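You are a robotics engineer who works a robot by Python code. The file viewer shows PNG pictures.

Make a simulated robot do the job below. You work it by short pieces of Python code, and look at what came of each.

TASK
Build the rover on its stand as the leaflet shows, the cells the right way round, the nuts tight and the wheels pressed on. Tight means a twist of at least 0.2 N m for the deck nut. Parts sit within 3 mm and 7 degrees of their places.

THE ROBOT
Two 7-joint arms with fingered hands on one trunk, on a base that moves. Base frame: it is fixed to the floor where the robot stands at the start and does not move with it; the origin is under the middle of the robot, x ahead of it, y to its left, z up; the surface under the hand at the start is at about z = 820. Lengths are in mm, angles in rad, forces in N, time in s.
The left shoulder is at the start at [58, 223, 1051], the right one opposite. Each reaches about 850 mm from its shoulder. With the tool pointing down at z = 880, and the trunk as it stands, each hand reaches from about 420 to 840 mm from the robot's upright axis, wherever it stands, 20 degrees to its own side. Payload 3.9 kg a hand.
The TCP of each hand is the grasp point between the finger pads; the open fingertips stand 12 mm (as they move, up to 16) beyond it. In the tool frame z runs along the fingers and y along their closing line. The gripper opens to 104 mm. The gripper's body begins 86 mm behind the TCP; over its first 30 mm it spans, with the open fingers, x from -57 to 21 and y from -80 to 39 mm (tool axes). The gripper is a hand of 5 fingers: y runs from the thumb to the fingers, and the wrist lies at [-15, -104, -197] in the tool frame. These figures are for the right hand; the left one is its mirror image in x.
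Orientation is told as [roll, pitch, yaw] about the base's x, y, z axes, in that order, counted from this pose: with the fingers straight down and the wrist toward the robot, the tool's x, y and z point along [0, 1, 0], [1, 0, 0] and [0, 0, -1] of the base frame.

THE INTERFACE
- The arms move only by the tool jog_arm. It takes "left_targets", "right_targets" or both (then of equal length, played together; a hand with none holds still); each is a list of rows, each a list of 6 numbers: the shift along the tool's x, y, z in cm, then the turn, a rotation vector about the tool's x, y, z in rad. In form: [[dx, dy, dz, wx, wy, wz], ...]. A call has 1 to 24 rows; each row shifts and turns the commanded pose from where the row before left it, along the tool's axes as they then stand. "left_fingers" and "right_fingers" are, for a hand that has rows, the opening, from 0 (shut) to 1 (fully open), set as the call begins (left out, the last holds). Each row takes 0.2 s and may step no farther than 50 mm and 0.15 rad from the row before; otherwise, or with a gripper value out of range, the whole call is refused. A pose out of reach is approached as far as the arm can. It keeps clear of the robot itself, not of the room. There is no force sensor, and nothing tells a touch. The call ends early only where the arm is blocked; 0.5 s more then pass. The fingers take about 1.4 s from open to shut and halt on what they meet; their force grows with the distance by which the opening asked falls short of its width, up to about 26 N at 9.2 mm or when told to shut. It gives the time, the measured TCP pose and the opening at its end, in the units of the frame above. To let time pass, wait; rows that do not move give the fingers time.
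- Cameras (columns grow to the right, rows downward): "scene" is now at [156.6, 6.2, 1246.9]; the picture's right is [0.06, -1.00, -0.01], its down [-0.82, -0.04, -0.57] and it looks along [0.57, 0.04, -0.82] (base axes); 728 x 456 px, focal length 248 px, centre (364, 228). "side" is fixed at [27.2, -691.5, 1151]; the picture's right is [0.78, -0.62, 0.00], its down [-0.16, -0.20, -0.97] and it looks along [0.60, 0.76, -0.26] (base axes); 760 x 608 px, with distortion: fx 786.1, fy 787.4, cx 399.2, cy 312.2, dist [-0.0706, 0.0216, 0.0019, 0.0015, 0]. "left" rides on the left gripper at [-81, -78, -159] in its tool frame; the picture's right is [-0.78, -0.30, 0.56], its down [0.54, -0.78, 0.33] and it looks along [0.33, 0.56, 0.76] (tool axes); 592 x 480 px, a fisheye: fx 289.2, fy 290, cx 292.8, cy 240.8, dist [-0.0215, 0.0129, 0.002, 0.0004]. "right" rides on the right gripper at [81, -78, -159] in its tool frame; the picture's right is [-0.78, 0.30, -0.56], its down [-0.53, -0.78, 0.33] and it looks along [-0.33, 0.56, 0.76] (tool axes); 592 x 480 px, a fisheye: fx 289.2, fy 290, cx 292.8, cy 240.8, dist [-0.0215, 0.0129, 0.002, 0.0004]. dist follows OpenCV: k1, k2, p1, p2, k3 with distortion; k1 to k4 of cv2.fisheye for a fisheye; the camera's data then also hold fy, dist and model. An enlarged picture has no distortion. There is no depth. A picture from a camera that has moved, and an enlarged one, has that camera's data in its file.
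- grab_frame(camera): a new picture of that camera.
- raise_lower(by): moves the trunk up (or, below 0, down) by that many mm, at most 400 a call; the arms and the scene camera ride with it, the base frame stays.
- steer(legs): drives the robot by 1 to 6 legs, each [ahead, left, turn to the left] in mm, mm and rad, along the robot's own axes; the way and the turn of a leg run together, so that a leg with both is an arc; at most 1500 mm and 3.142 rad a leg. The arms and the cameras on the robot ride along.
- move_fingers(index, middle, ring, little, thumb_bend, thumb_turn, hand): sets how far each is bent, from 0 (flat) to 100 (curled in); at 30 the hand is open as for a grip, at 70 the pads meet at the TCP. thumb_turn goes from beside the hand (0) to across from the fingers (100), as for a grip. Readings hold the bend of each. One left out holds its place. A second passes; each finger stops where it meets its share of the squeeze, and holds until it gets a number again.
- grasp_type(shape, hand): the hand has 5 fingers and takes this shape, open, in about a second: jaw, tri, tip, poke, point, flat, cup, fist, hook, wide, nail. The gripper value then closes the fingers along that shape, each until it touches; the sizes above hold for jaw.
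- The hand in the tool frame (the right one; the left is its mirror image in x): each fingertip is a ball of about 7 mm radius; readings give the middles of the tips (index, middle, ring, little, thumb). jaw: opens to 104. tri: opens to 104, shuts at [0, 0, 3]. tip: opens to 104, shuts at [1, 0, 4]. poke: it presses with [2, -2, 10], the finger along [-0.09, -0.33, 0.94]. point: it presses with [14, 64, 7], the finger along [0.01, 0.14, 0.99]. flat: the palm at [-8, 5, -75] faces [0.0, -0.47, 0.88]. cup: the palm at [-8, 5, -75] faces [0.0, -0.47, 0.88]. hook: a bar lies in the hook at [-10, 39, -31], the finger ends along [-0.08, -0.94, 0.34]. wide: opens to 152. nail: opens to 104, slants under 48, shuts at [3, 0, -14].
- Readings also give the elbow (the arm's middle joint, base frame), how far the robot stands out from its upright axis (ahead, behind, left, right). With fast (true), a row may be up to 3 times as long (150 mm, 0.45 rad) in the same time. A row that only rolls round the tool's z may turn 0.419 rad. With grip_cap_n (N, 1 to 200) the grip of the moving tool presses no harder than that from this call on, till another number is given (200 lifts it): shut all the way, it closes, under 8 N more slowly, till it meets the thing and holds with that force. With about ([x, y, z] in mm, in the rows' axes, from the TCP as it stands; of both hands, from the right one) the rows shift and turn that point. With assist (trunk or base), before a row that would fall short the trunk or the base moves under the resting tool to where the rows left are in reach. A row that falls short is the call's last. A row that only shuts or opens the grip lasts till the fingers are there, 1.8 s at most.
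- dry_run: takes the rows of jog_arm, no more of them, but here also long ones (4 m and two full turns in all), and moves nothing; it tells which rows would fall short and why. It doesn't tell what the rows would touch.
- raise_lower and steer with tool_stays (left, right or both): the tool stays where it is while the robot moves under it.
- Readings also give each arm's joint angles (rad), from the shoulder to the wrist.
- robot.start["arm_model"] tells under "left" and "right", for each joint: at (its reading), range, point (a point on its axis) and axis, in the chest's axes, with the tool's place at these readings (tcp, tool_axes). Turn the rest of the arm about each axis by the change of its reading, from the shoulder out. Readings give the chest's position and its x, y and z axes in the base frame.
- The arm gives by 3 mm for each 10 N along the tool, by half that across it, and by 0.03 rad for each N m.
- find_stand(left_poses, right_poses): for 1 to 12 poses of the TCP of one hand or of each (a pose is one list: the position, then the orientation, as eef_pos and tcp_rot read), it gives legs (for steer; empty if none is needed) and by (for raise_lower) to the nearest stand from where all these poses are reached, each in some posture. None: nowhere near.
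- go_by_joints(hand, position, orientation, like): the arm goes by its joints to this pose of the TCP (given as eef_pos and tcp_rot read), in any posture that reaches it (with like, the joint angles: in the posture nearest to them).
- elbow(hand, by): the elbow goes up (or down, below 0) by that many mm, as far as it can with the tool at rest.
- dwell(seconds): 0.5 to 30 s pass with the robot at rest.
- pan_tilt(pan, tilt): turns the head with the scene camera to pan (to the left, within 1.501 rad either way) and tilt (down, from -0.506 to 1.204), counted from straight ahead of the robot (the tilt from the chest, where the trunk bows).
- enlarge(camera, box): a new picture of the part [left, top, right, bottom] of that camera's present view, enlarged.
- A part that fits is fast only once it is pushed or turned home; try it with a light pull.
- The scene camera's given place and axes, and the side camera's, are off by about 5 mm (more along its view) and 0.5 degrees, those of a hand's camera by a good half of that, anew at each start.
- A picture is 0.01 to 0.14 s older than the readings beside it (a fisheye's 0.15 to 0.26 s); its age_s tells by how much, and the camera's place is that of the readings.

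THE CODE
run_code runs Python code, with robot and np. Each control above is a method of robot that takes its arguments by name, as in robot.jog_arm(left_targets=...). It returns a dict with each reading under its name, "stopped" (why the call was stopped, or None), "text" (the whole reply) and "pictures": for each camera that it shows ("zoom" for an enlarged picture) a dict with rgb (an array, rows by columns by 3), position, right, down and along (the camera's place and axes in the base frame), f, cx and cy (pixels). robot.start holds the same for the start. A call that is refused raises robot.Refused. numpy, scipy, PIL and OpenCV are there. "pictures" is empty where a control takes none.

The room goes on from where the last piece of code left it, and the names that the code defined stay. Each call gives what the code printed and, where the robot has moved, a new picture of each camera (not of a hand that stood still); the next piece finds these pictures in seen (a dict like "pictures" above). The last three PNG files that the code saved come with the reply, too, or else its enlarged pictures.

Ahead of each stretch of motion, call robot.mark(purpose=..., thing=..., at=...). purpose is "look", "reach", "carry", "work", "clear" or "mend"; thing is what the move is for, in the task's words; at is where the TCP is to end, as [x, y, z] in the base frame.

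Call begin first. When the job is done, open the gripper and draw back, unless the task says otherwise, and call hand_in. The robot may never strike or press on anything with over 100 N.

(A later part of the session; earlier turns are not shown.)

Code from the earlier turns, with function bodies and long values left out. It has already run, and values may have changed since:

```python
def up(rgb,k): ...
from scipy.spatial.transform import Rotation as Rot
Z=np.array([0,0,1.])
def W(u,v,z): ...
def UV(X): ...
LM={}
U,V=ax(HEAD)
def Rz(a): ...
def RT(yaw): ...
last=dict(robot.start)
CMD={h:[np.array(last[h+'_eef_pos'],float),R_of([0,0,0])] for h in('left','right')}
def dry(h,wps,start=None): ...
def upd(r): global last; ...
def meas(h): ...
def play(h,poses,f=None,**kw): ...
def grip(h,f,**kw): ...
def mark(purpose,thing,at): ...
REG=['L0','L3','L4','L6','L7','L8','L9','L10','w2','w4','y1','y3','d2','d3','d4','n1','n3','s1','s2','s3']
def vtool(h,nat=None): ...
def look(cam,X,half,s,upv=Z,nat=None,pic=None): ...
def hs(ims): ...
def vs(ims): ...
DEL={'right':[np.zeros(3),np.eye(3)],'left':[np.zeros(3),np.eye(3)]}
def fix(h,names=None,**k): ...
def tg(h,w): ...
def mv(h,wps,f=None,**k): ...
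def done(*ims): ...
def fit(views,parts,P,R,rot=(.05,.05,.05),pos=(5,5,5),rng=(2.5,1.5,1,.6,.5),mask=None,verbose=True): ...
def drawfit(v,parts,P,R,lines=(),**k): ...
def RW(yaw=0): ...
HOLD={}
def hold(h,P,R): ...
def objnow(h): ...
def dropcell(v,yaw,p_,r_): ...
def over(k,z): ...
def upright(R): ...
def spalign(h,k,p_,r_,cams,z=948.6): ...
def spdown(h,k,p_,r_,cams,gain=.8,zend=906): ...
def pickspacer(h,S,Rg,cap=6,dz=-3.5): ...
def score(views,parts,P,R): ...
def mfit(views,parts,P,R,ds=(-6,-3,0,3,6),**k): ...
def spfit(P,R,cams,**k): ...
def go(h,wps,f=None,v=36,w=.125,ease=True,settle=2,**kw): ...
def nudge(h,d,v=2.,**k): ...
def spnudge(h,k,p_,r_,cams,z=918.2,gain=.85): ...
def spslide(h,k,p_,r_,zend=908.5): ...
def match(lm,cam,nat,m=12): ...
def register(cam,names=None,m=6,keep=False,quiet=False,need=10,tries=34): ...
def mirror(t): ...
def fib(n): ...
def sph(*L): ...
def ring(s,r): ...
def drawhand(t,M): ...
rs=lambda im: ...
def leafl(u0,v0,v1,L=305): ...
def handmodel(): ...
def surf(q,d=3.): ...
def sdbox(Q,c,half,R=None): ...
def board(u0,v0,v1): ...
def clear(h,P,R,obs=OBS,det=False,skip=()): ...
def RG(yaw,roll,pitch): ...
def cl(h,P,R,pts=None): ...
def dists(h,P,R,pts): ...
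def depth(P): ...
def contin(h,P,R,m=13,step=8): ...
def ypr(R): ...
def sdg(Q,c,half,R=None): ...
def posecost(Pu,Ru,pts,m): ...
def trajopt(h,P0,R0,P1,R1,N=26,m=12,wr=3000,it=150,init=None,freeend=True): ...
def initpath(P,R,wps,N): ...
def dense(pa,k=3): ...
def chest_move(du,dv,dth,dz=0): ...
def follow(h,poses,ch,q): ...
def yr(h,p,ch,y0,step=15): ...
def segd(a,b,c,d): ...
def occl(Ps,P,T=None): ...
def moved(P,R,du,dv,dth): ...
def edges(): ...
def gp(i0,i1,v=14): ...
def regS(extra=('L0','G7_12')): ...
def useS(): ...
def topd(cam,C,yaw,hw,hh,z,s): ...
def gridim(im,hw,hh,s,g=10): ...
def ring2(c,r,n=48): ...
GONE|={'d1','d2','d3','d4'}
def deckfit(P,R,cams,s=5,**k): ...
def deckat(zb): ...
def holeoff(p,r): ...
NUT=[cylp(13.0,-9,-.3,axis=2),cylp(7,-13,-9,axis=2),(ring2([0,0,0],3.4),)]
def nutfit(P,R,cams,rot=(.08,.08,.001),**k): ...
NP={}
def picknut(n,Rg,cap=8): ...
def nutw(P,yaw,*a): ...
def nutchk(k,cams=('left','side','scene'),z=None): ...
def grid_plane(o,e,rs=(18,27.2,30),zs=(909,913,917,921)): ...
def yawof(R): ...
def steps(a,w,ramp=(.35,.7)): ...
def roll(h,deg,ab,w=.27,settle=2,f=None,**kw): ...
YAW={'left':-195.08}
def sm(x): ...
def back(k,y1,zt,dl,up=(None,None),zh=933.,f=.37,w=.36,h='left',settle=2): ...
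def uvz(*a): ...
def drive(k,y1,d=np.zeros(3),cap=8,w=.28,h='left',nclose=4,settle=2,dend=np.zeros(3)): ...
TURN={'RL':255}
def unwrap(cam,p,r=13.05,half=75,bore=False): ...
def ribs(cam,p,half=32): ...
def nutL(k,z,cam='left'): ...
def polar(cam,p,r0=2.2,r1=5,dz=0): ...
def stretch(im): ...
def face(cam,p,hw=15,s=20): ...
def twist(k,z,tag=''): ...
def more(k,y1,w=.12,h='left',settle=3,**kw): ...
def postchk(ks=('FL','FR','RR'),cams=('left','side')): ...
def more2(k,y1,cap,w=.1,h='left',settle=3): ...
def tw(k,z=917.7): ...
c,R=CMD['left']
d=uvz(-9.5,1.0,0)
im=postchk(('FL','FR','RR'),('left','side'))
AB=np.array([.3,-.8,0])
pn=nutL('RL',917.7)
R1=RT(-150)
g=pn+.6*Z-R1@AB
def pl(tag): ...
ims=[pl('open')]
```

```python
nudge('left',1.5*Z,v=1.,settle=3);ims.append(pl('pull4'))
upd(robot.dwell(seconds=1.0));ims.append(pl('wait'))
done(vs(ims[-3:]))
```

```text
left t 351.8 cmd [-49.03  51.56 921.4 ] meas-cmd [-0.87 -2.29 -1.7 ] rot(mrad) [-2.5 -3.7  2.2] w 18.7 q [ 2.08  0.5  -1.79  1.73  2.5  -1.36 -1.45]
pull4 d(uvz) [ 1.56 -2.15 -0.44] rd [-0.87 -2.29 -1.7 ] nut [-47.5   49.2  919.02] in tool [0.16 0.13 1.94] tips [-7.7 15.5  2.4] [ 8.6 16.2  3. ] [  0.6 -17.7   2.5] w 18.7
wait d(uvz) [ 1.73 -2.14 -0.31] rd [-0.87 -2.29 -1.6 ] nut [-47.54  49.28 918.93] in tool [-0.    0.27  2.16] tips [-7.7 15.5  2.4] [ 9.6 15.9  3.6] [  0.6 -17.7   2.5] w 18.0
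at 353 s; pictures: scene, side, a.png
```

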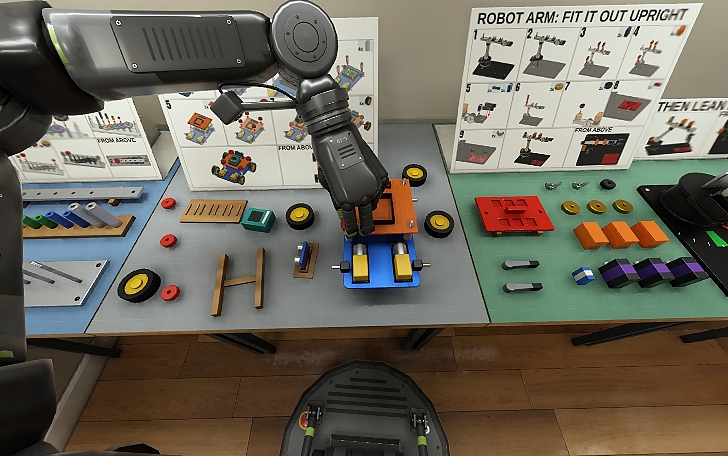

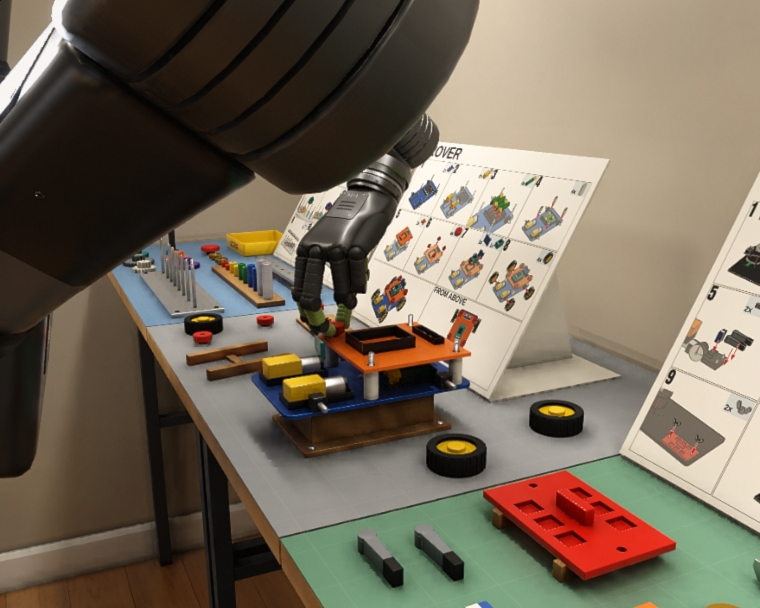

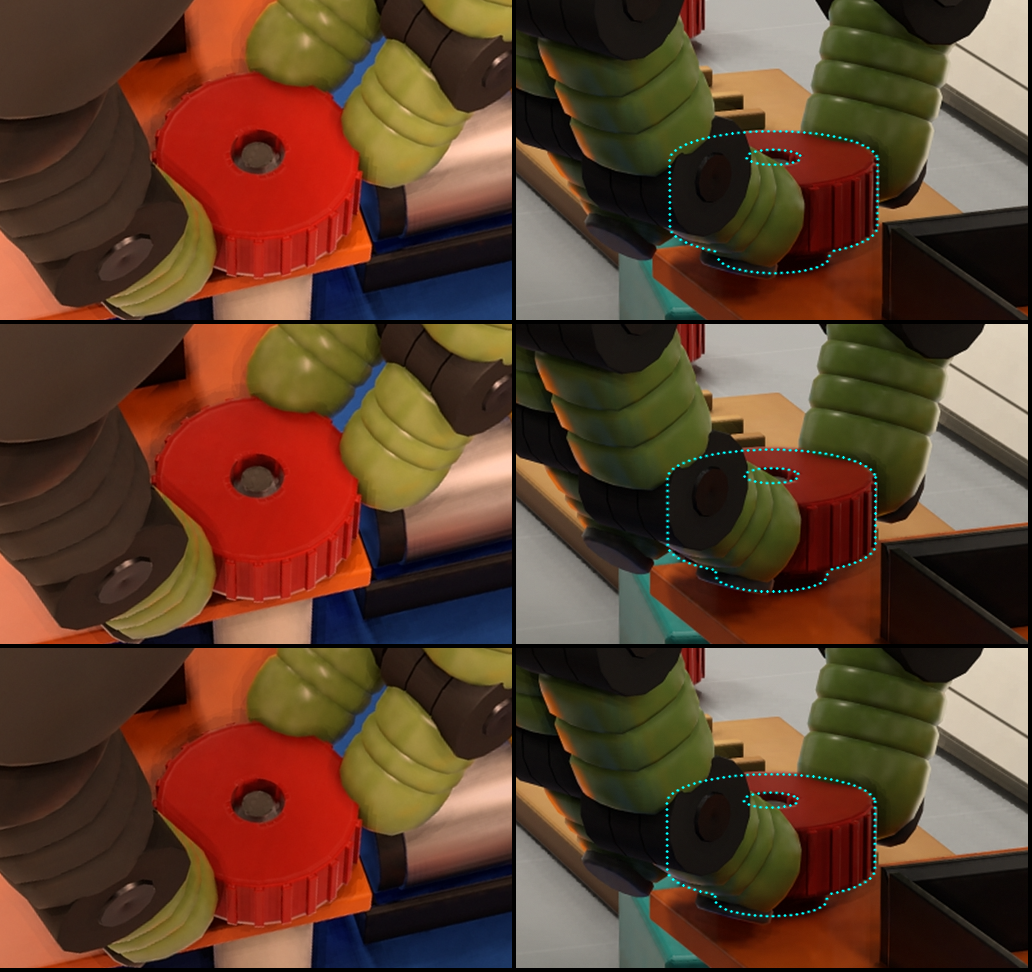

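```python
nudge('left',-1.3*Z,v=1.5,settle=0)
c,R=CMD['left'];play('left',[(c-.3*Z,R),(c-.6*Z,R),(c-1.6*Z+uvz(-.3,0,0),R),(c-2.6*Z+uvz(-.5,0,0),R),(c-2.7*Z+uvz(-.5,0,0),R)],.3)
AB=np.array([-.3,-.5,0])
def state(k,z=917.8):
    register('left',[n for n in REG if n in LM],quiet=True);P,R=vtool('left');p=nutL(k,z);ph,q,u=ribs('left',p)
    ft=np.array(last['left_fingertips']);e=Rot.from_matrix(R@CMD['left'][1].T).as_rotvec()
    print('yaw %.0f twist %.1f d'%(YAW['left'],1000*e[2]),UV(P)-UV(CMD['left'][0]),'in tool',(R.T@(p-P)),'rib %.1f'%ph,'tips',ft[0],ft[1],ft[4])
    return dict(P=P,R=R,p=p,im=vs([u,stretch(polar('left',p))]),v=look('left',P+R@[0,0,3],(32,20),8,upv=-R[:,2])['rgb'])
def torque(a,b):
    e=Rot.from_matrix(a['R']@b['R'].T).as_rotvec()[2];F=(a['P']-b['P'])/.15;r=(a['p']-a['P'])/1000
    T=e/.03-(r[0]*F[1]-r[1]*F[0]);print('springback %.1f mrad, side force'%(1000*e),np.array([F@U,F@V]).round(1),'torque %.3f'%T);return T
def pulse(k,deg,f=.1,nclose=4,w=.12,h='left',cap=26,settle=3,dend=np.zeros(3)):
    c0,R0=CMD[h];y0=YAW[h];a0=c0+R0@AB;ps=[(c0+.02*((i+1)%2)*Z,R0) for i in range(nclose)];n=int(np.ceil(np.radians(deg)/w))
    for i in range(1,n+1):
        R=Rz(-np.radians(deg)*i/n)@R0;ps.append((a0+dend*i/n-R@AB,R))
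    YAW[h]=y0-deg;TURN[k]+=deg
    return play(h,ps+[ps[-1]]*settle,f,grip_cap_n=cap)
s0=state('RL');done(s0['v'])
```

```text
left t 353.5 cmd [-49.03  51.56 920.1 ] meas-cmd [ 0.18 -1.45 -0.4 ] rot(mrad) [-2.5 -3.7  2.2] w 18.4 q [ 2.08  0.5  -1.79  1.73  2.49 -1.36 -1.45]
left t 355.6 cmd [-49.53  51.56 917.4 ] meas-cmd [-0.16 -2.75  0.2 ] rot(mrad) [-2.5 -3.7  2.2] w 30.1 q [ 2.07  0.5  -1.79  1.74  2.49 -1.36 -1.45]
yaw -150 twist 1.7 d [ 1.11 -1.98  2.04] in tool [-0.15 -0.79  1.63] rib 14.2 tips [-9.2 23.2  3.4] [ 8.3 23.6  4.2] [ -0.3 -23.4   2.8]
at 356 s; pictures: scene, left, side, a.png
```

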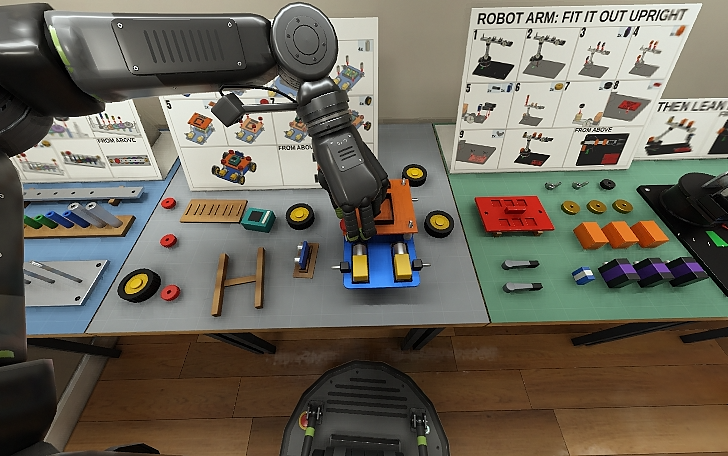

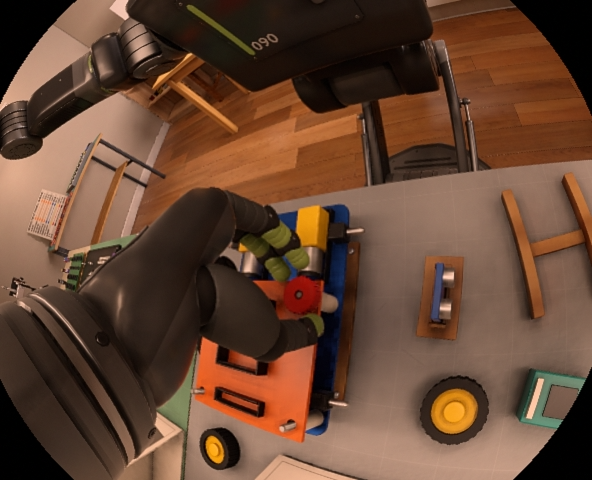

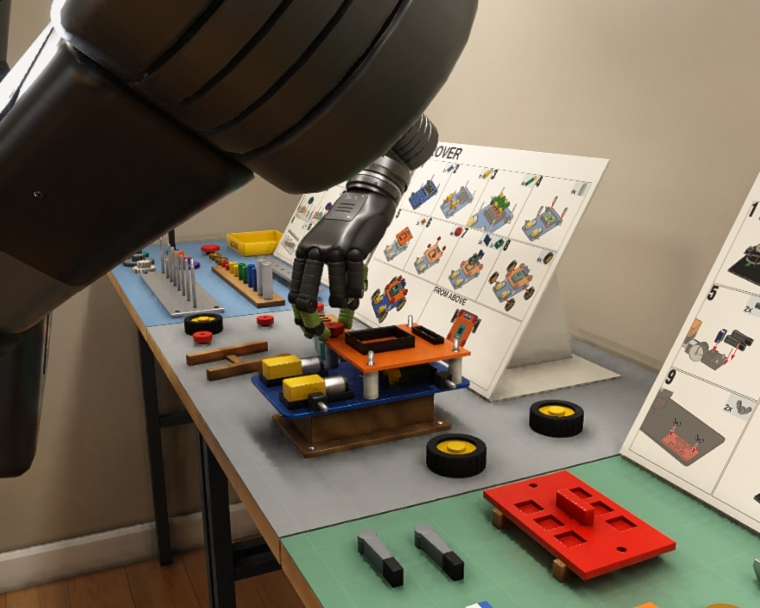

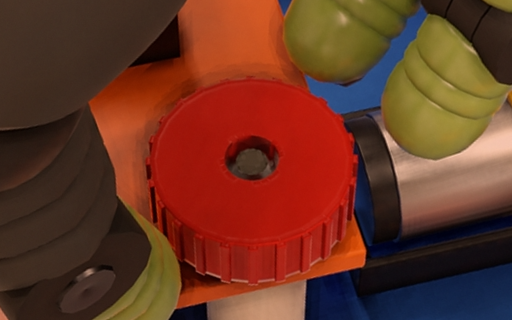

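```python
nudge('left',-.9*Z,v=1.,settle=0)
pulse('RL',20,nclose=5);s1=state('RL')
grip('left',.3);s2=state('RL');torque(s1,s2)
done(hs([s0['v'],s1['v'],s2['v']]),up(vs([s0['im'],s1['im'],s2['im']]),2))
```

```text
left t 356.2 cmd [-49.53  51.56 916.5 ] meas-cmd [ 1.41 -2.   -0.9 ] rot(mrad) [-2.5 -3.7  2.2] w 30.1 q [ 2.07  0.5  -1.79  1.73  2.49 -1.36 -1.45]
left t 359.4 cmd [-49.69  51.69 916.5 ] meas-cmd [ 1.83 -2.38 -1.2 ] rot(mrad) [0.5 3.1 7.1] w 17.2 q [ 2.02  0.4  -1.75  1.63  2.47 -1.57 -1.7 ]
yaw -170 twist 8.7 d [ 2.58 -2.57  0.39] in tool [-1.23  0.09 -0.91] rib 1.3 tips [-8.9 15.1  3.7] [ 9.  13.   3.4] [ -3.8 -17.1   2. ]
left t 361.0 cmd [-49.69  51.69 916.5 ] meas-cmd [ 0.03 -1.64 -0.7 ] rot(mrad) [-0.4  2.   5.1] w 32.1 q [ 2.02  0.4  -1.75  1.63  2.47 -1.57 -1.71]
yaw -170 twist 3.6 d [ 1.5  -2.27  0.59] in tool [-0.81 -0.72 -0.71] rib 14.6 tips [-8.  22.8  4.3] [ 9.2 23.6  2.8] [ -0.7 -24.6   3.3]
springback 5.1 mrad, side force [ 7.2 -2. ] torque 0.177
at 361 s; pictures: scene, left, side, a.png, b.png
```

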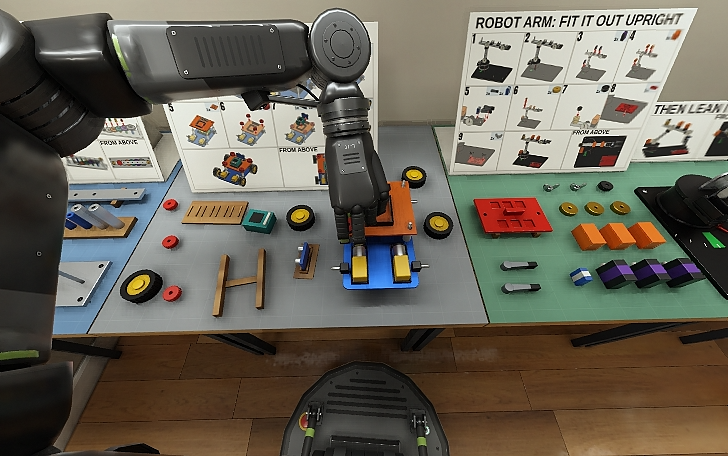

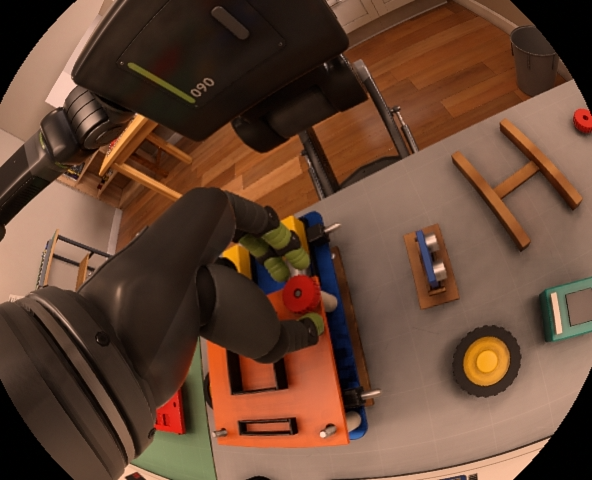

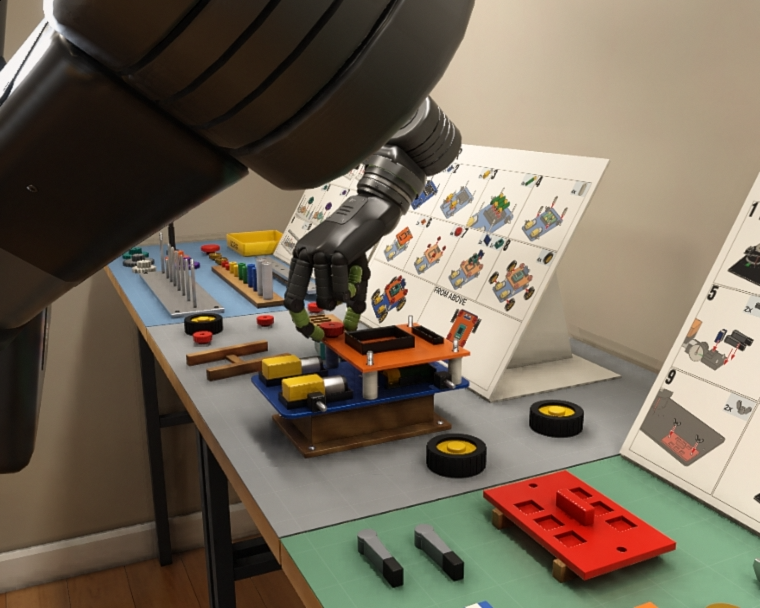

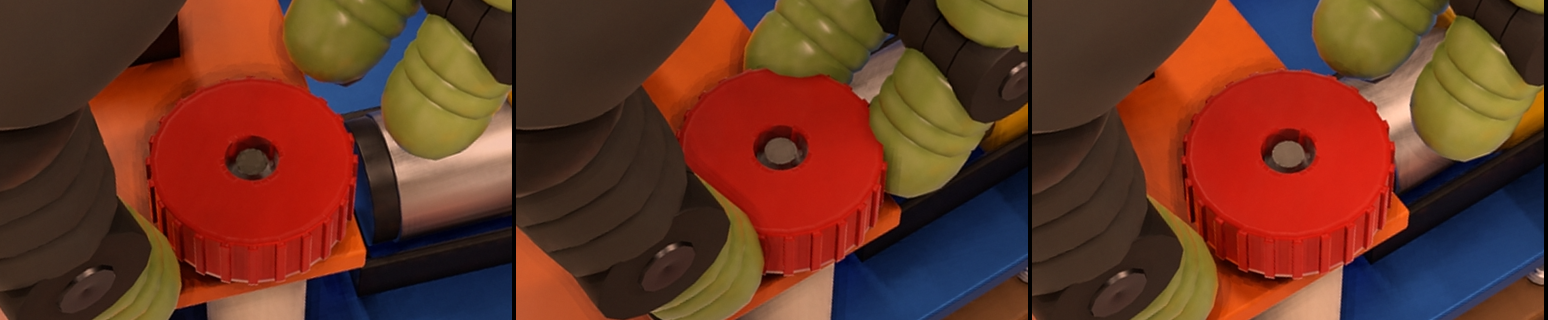

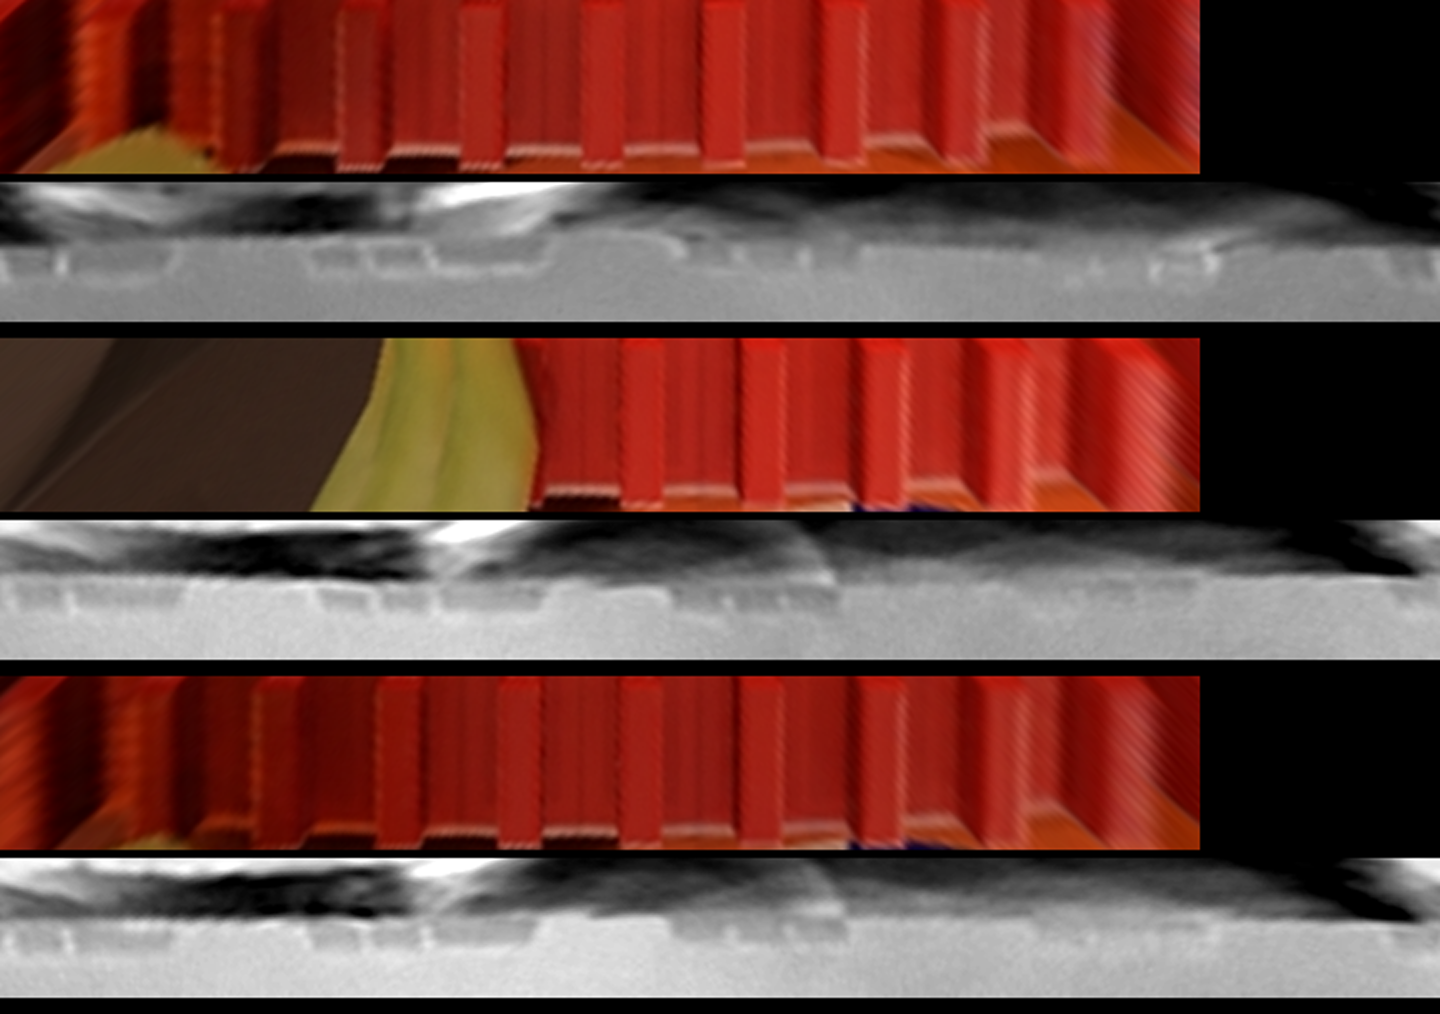

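```python
mark('clear','nut',over('RL',950))
RgN=RT(-155);gN=NP['n4']+2.8*Z
c,R=CMD['left'];DEL['left']=[uvz(1.0,-.8,1.5),np.eye(3)]
go('left',[(c+20*Z,R,12)],settle=0,f=.38)
mark('reach','nut',gN)
mv('left',[(W(-60,130,960),RT(-165)),(gN+uvz(5,-25,70),RgN),(gN+16*Z,RgN,18)],v=42)
fix('left');p_,r_,im=nutfit(NP['n4'],RW(),('left','side'),rot=(.001,.001,.001));NP['n4']=p_;done(im)
```

```text
left t 362.3 cmd [-49.69  51.69 936.5 ] meas-cmd [-0.23 -2.32 -1.2 ] rot(mrad) [-0.4  2.   5.1] w 39.3 q [ 2.04  0.39 -1.74  1.62  2.5  -1.59 -1.7 ]
left t 366.0 cmd [-123.95  358.49  851.01] meas-cmd [-0.02 -1.   -0.71] rot(mrad) [ 3.  -4.1 -1.6] w 39.3 q [ 1.98  1.43 -1.83  2.07  2.18 -1.78 -1.93]
left reg n 8 med 0.04 bad [] e [ 0.26  0.35 -0.14]
left true [-123.54  358.97  851.4 ] true-cmd [0.4  0.48 0.38] rot mrad [ 2.3 -5.7 -1. ]
fit [-122.93  357.8   833.76] drot deg [ 0.01  0.   -0.  ] inl [0.62, 0.82]
tilt u,v deg [ 0.   -0.02]
at 366 s; pictures: scene, left, side, a.png
```

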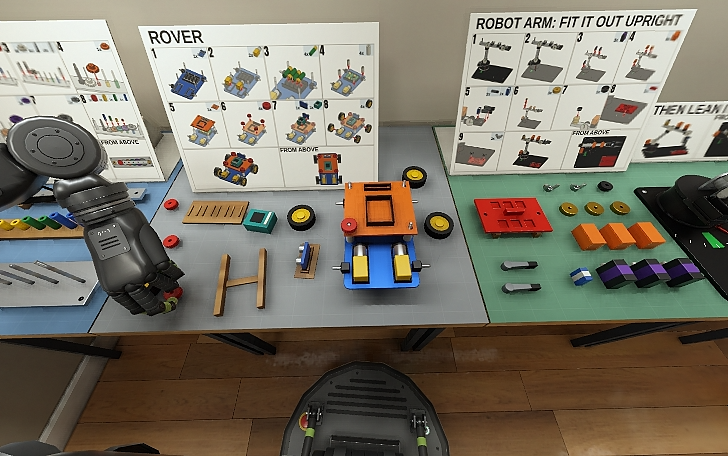

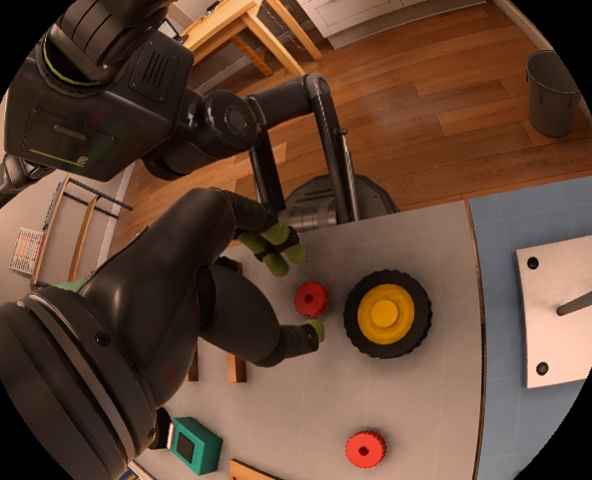

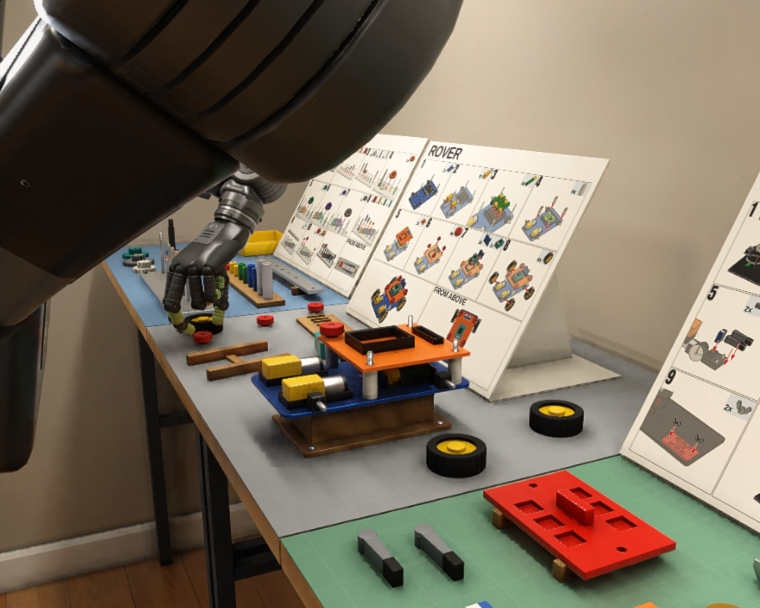

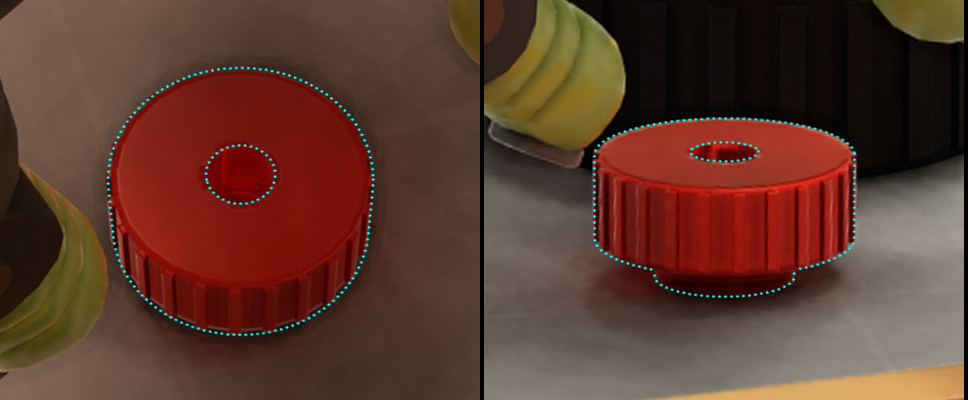

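```python
pn=NP['n4'].copy();g=pn+2.2*Z-.4*RgN[:,0]+.6*RgN[:,1]
mv('left',[(g+6*Z,RgN,10),(g,RgN,4)],settle=1);GONE.add('n4')
grip('left',0,grip_cap_n=9);upd(robot.dwell(seconds=.5));ims=[pl('grip')]
nudge('left',-4*Z,v=2.5,settle=3);ims.append(pl('push4'))
done(vs(ims))
```

```text
left t 367.2 cmd [-124.04  357.43  835.57] meas-cmd [-0.64 -0.92  0.13] rot(mrad) [ 3.8 -1.7 -1.6] w 39.3 q [ 1.94  1.42 -1.85  2.07  2.15 -1.75 -1.95]
left t 368.8 cmd [-124.04  357.43  835.57] meas-cmd [-0.54 -0.89  0.33] rot(mrad) [ 3.8 -1.7 -1.6] w 16.8 q [ 1.94  1.42 -1.85  2.07  2.15 -1.75 -1.95]
grip d(uvz) [ 0.44 -0.74  1.25] rd [-0.66 -0.82  0.33] nut [-124.32  357.13  834.06] in tool [-0.68  0.46  2.77] tips [-9.1 15.3  4. ] [ 8.6 15.4  3.1] [  1.  -17.3   3.5] w 17.1
left t 370.8 cmd [-124.04  357.43  831.57] meas-cmd [ 0.18 -1.86  2.33] rot(mrad) [ 3.8 -1.7 -1.6] w 17.8 q [ 1.99  1.42 -1.91  2.07  2.15 -1.73 -1.96]
push4 d(uvz) [ 0.79 -1.07  3.29] rd [ 0.18 -1.86  2.33] nut [-123.72  356.8   833.76] in tool [-0.6   0.24  1.1 ] tips [-9.1 15.3  4. ] [ 8.6 15.4  3.1] [ -0.4 -17.8   2.8] w 17.8
at 371 s; pictures: scene, left, side, a.png
```

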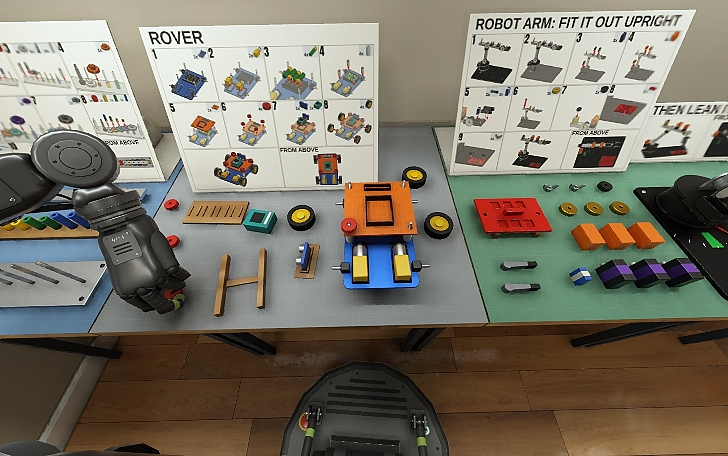

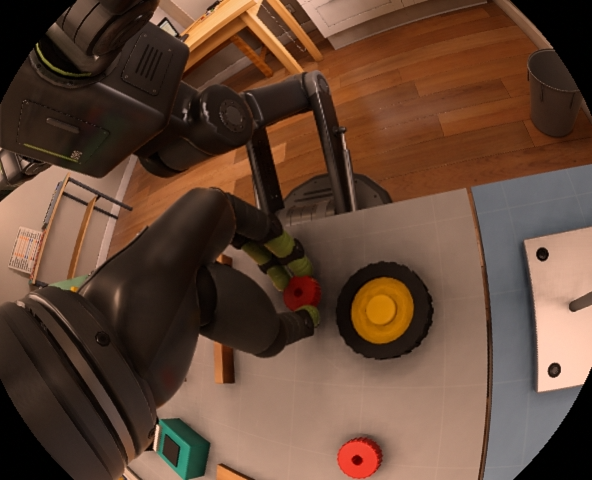

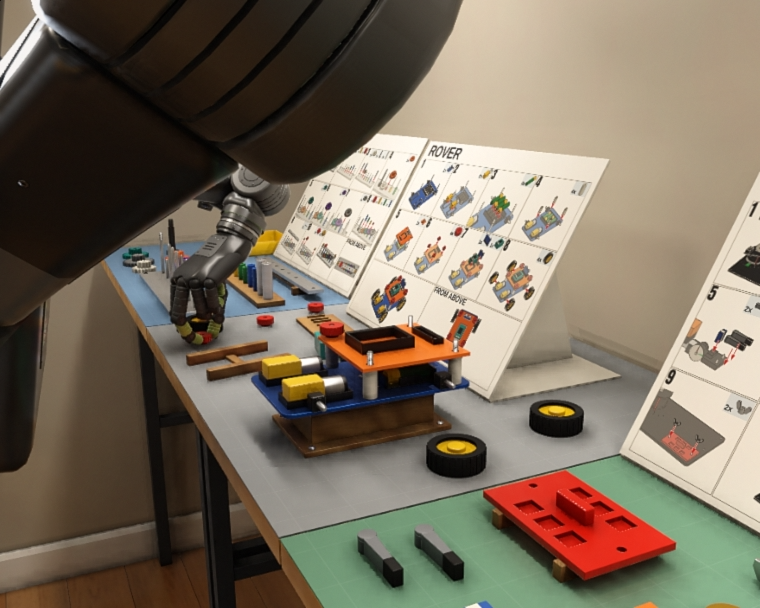

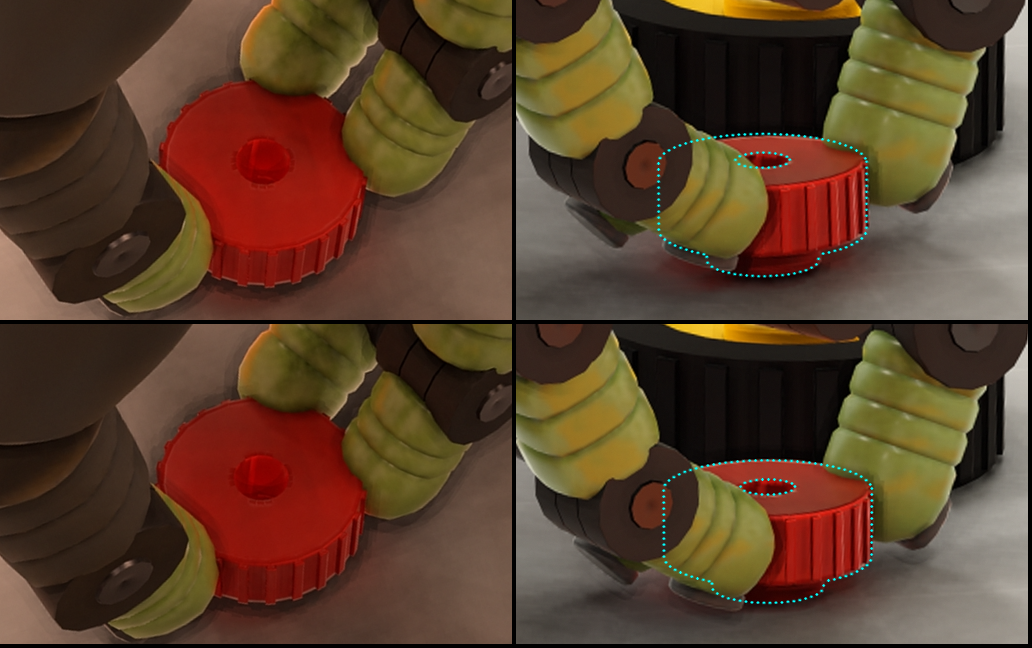

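```python
upd(robot.dwell(seconds=1.));ims.append(pl('wait'))
nudge('left',-1.6*Z,v=2.5,ease=False,settle=3);ims.append(pl('push5.6'))
done(vs(ims[1:]))
```

```text
wait d(uvz) [ 0.8  -1.1   3.33] rd [ 0.18 -1.86  2.33] nut [-123.73  356.79  833.77] in tool [-0.62  0.25  1.13] tips [-9.1 15.3  4. ] [ 8.6 15.4  3.1] [ -0.4 -17.8   2.8] w 17.8
left t 372.7 cmd [-124.04  357.43  829.97] meas-cmd [-0.74 -2.37  1.63] rot(mrad) [ 5.6 -0.9 -1.6] w 17.8 q [ 1.98  1.42 -1.91  2.06  2.15 -1.73 -1.96]
push5.6 d(uvz) [ 0.86 -1.33  3.03] rd [-0.74 -2.37  1.63] nut [-123.7   356.77  833.74] in tool [-0.83  0.19 -0.74] tips [-9.1 15.3  4. ] [ 8.6 15.4  3.1] [ -1.1 -18.    3.1] w 17.8
at 373 s; pictures: scene, side, a.png
```

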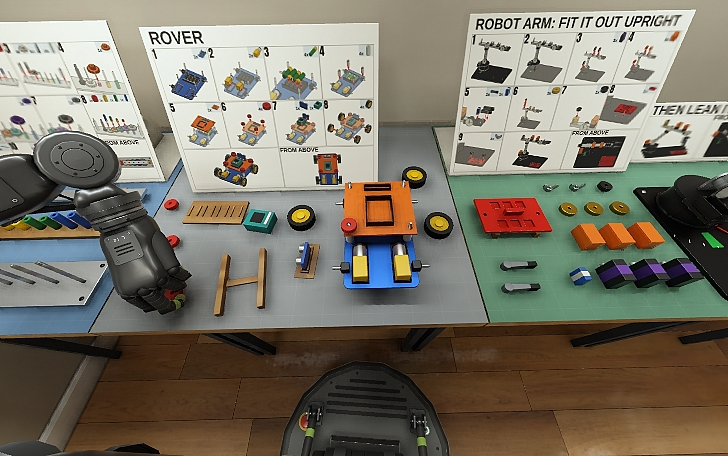

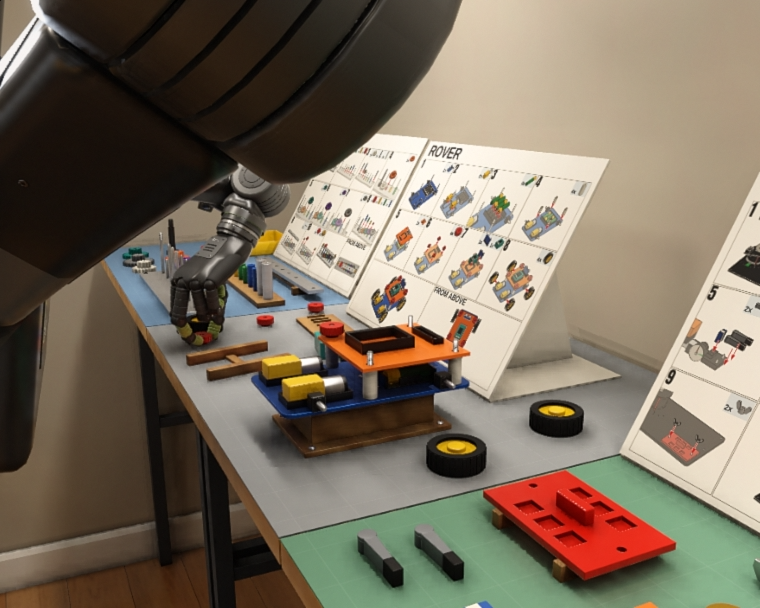

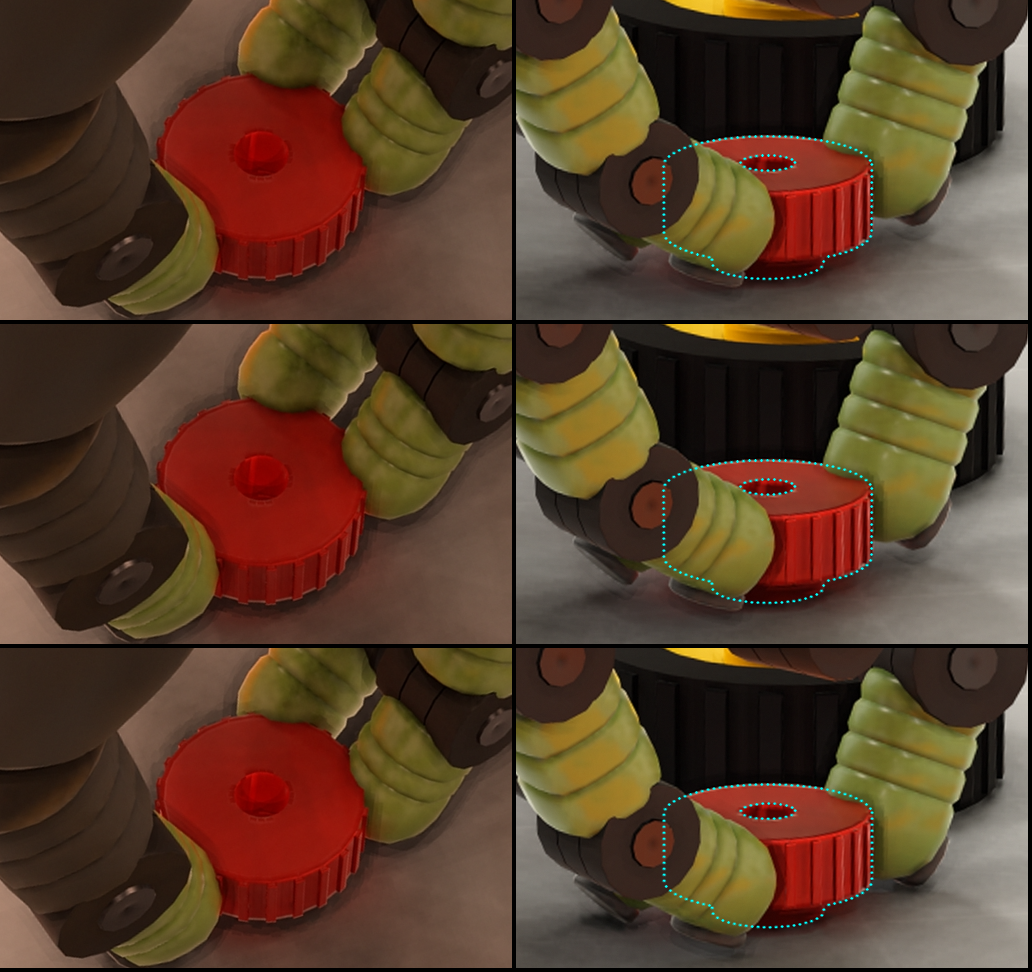

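```python
P,R=vtool('left');HOLD['left']=(np.array([-.7,.2,-.74]),R.T@RW());DEL['left']=[uvz(1.3,-1.2,2.2),np.eye(3)]
postchk(('FL','FR','RR'),('scene','side'))
mark('carry','nut',over('RR',930))
c,Rc=CMD['left']
wps=[(c+DEL['left'][0]+12*Z,Rc,8),(P+75*Z+uvz(5,-20,0),RT(-148),30),nutw(W(-55,150,975),-75),nutw(over('RR',952),2),nutw(over('RR',933.5),8,6)]
print(dry('left',[tg('left',w) for w in wps]+[(over('RR',920),RT(y)) for y in(8,-70,-150,-228)]))
mv('left',wps,v=42,w=.145,settle=3)
fix('left');register('scene');register('side')
P,R=objnow('left');p_,r_,im=nutfit(P,RW(),('left','side','scene'));print('off',UV(p_-13*r_[:,2])-UV(over('RR',917.1)));hold('left',p_,r_);done(im)
```

```text
FL [-0.37  0.26 -0.  ]; FR [-0.2   0.22  0.05]; RR [-0.19  0.14 -0.01]; 
every row is in reach
left fingertips at the last pose, as now bent (base frame): [[451.0, -97.0, 916.0], [436.0, -106.0, 916.0], [431.0, -131.0, 985.0], [422.0, -138.0, 990.0], [461.0, -130.0, 917.0]]
left t 379.9 cmd [-49.02 -48.47 930.56] meas-cmd [ 0.3  -2.25 -1.76] rot(mrad) [ 6.6 -4.1  2.6] w 17.5 q [ 2.52 -0.02 -1.92  2.    1.61 -1.32  2.16]
left reg n 10 med 0.04 bad [] e [ 2.09 -1.36 -0.47]
left true [-46.85 -50.91 930.45] true-cmd [ 2.17 -2.44 -0.11] rot mrad [ 4.8 -2.6  4.6]
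scene reg n 10 med 0.04 bad [] e [ 0.19 -0.52  0.12]
side reg n 10 med 0.05 bad [] e [ 0.52 -0.22  0.19]
fit [-46.86 -51.18 929.77] drot deg [ 0.05  0.03 -0.  ] inl [0.45, 0.59, 0.37]
tilt u,v deg [ 1.95 -1.55]
off [ 0.11 -0.5  -0.31]
in tool [-0.27 -0.06  0.67]
at 380 s; pictures: scene, left, side, a.png
```

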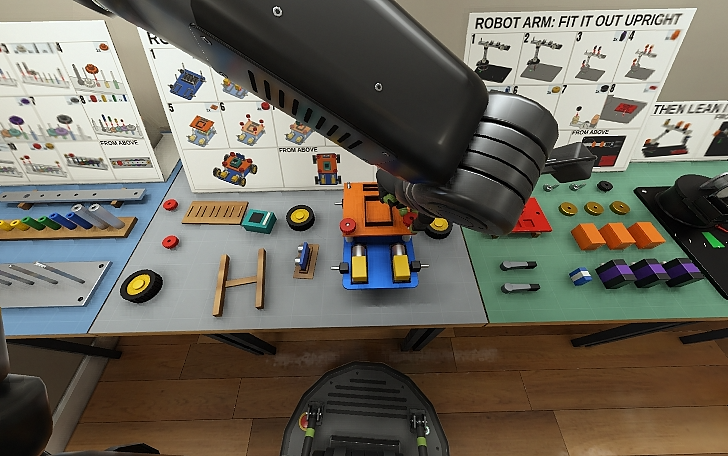

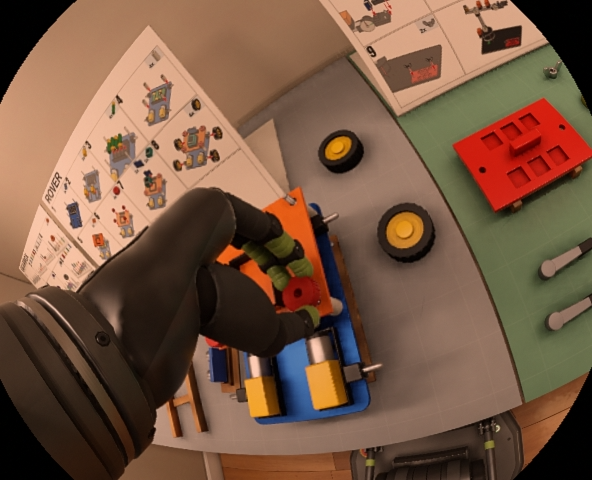

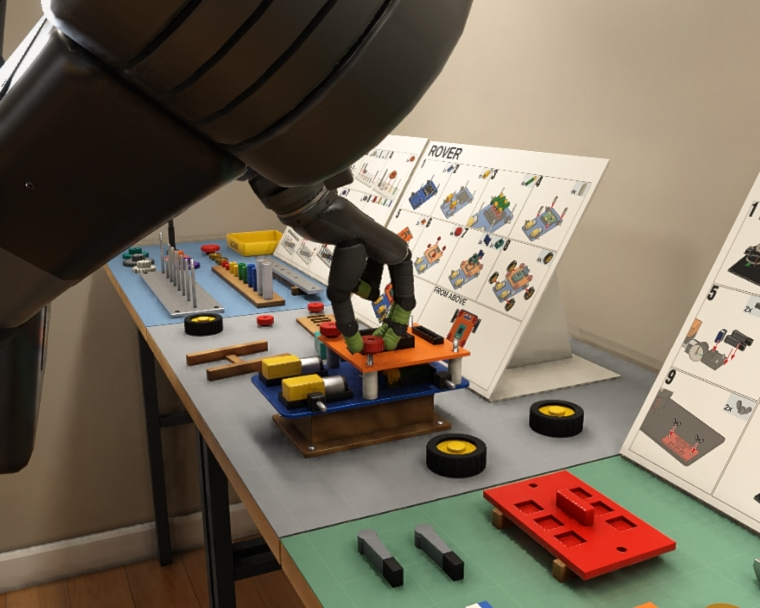

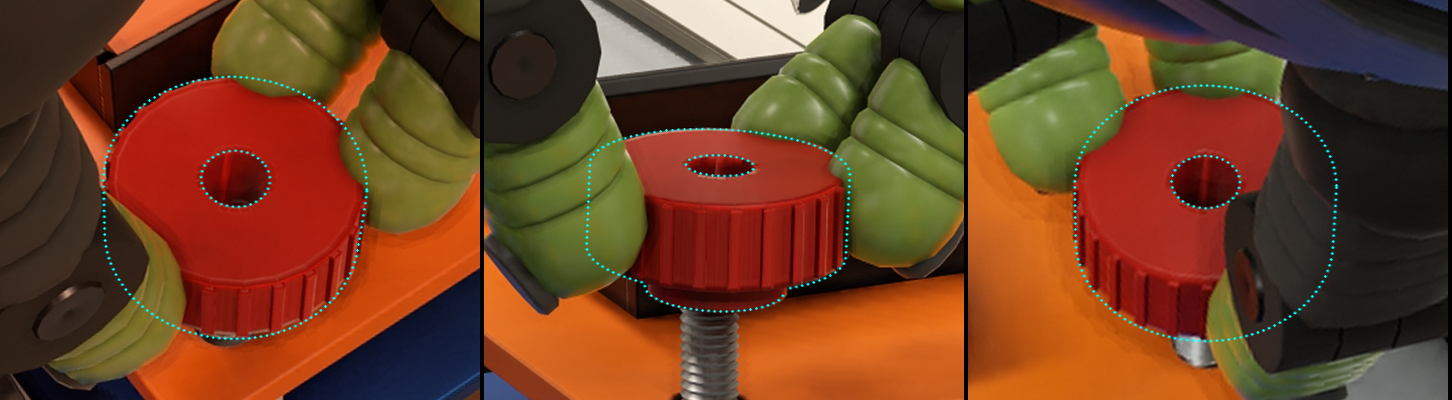

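```python
c,R=CMD['left'];d=uvz(-.4,.75,0)
go('left',[(c+d-1.5*Z,R,1.5),(c+d-5*Z,R,2.5),(c+d-8.0*Z,R,1.3)],settle=3)
p_,r_,im=nutchk('RR',('left','side'));done(im)
```

```text
left t 382.0 cmd [-49.42 -47.72 922.56] meas-cmd [ 0.16 -3.32  0.14] rot(mrad) [ 6.6 -4.1  2.6] w 16.4 q [ 2.47 -0.01 -1.9   2.01  1.57 -1.36  2.18]
left reg n 10 med 0.04 bad [] e [ 0.65 -1.86  0.53]
left true [-46.97 -51.22 923.27] true-cmd [ 2.44 -3.5   0.71] rot mrad [ 4.7 -2.8  4.1]
fit [-47.39 -50.73 922.02] drot deg [0.05 0.05 0.  ] inl [0.47, 0.62]
tilt u,v deg [ 0.42 -0.46]
off [-0.06 -0.3  -8.08] top 922.02 in tool [ 0.53 -0.35  1.25]
at 382 s; pictures: scene, left, side, a.png
```

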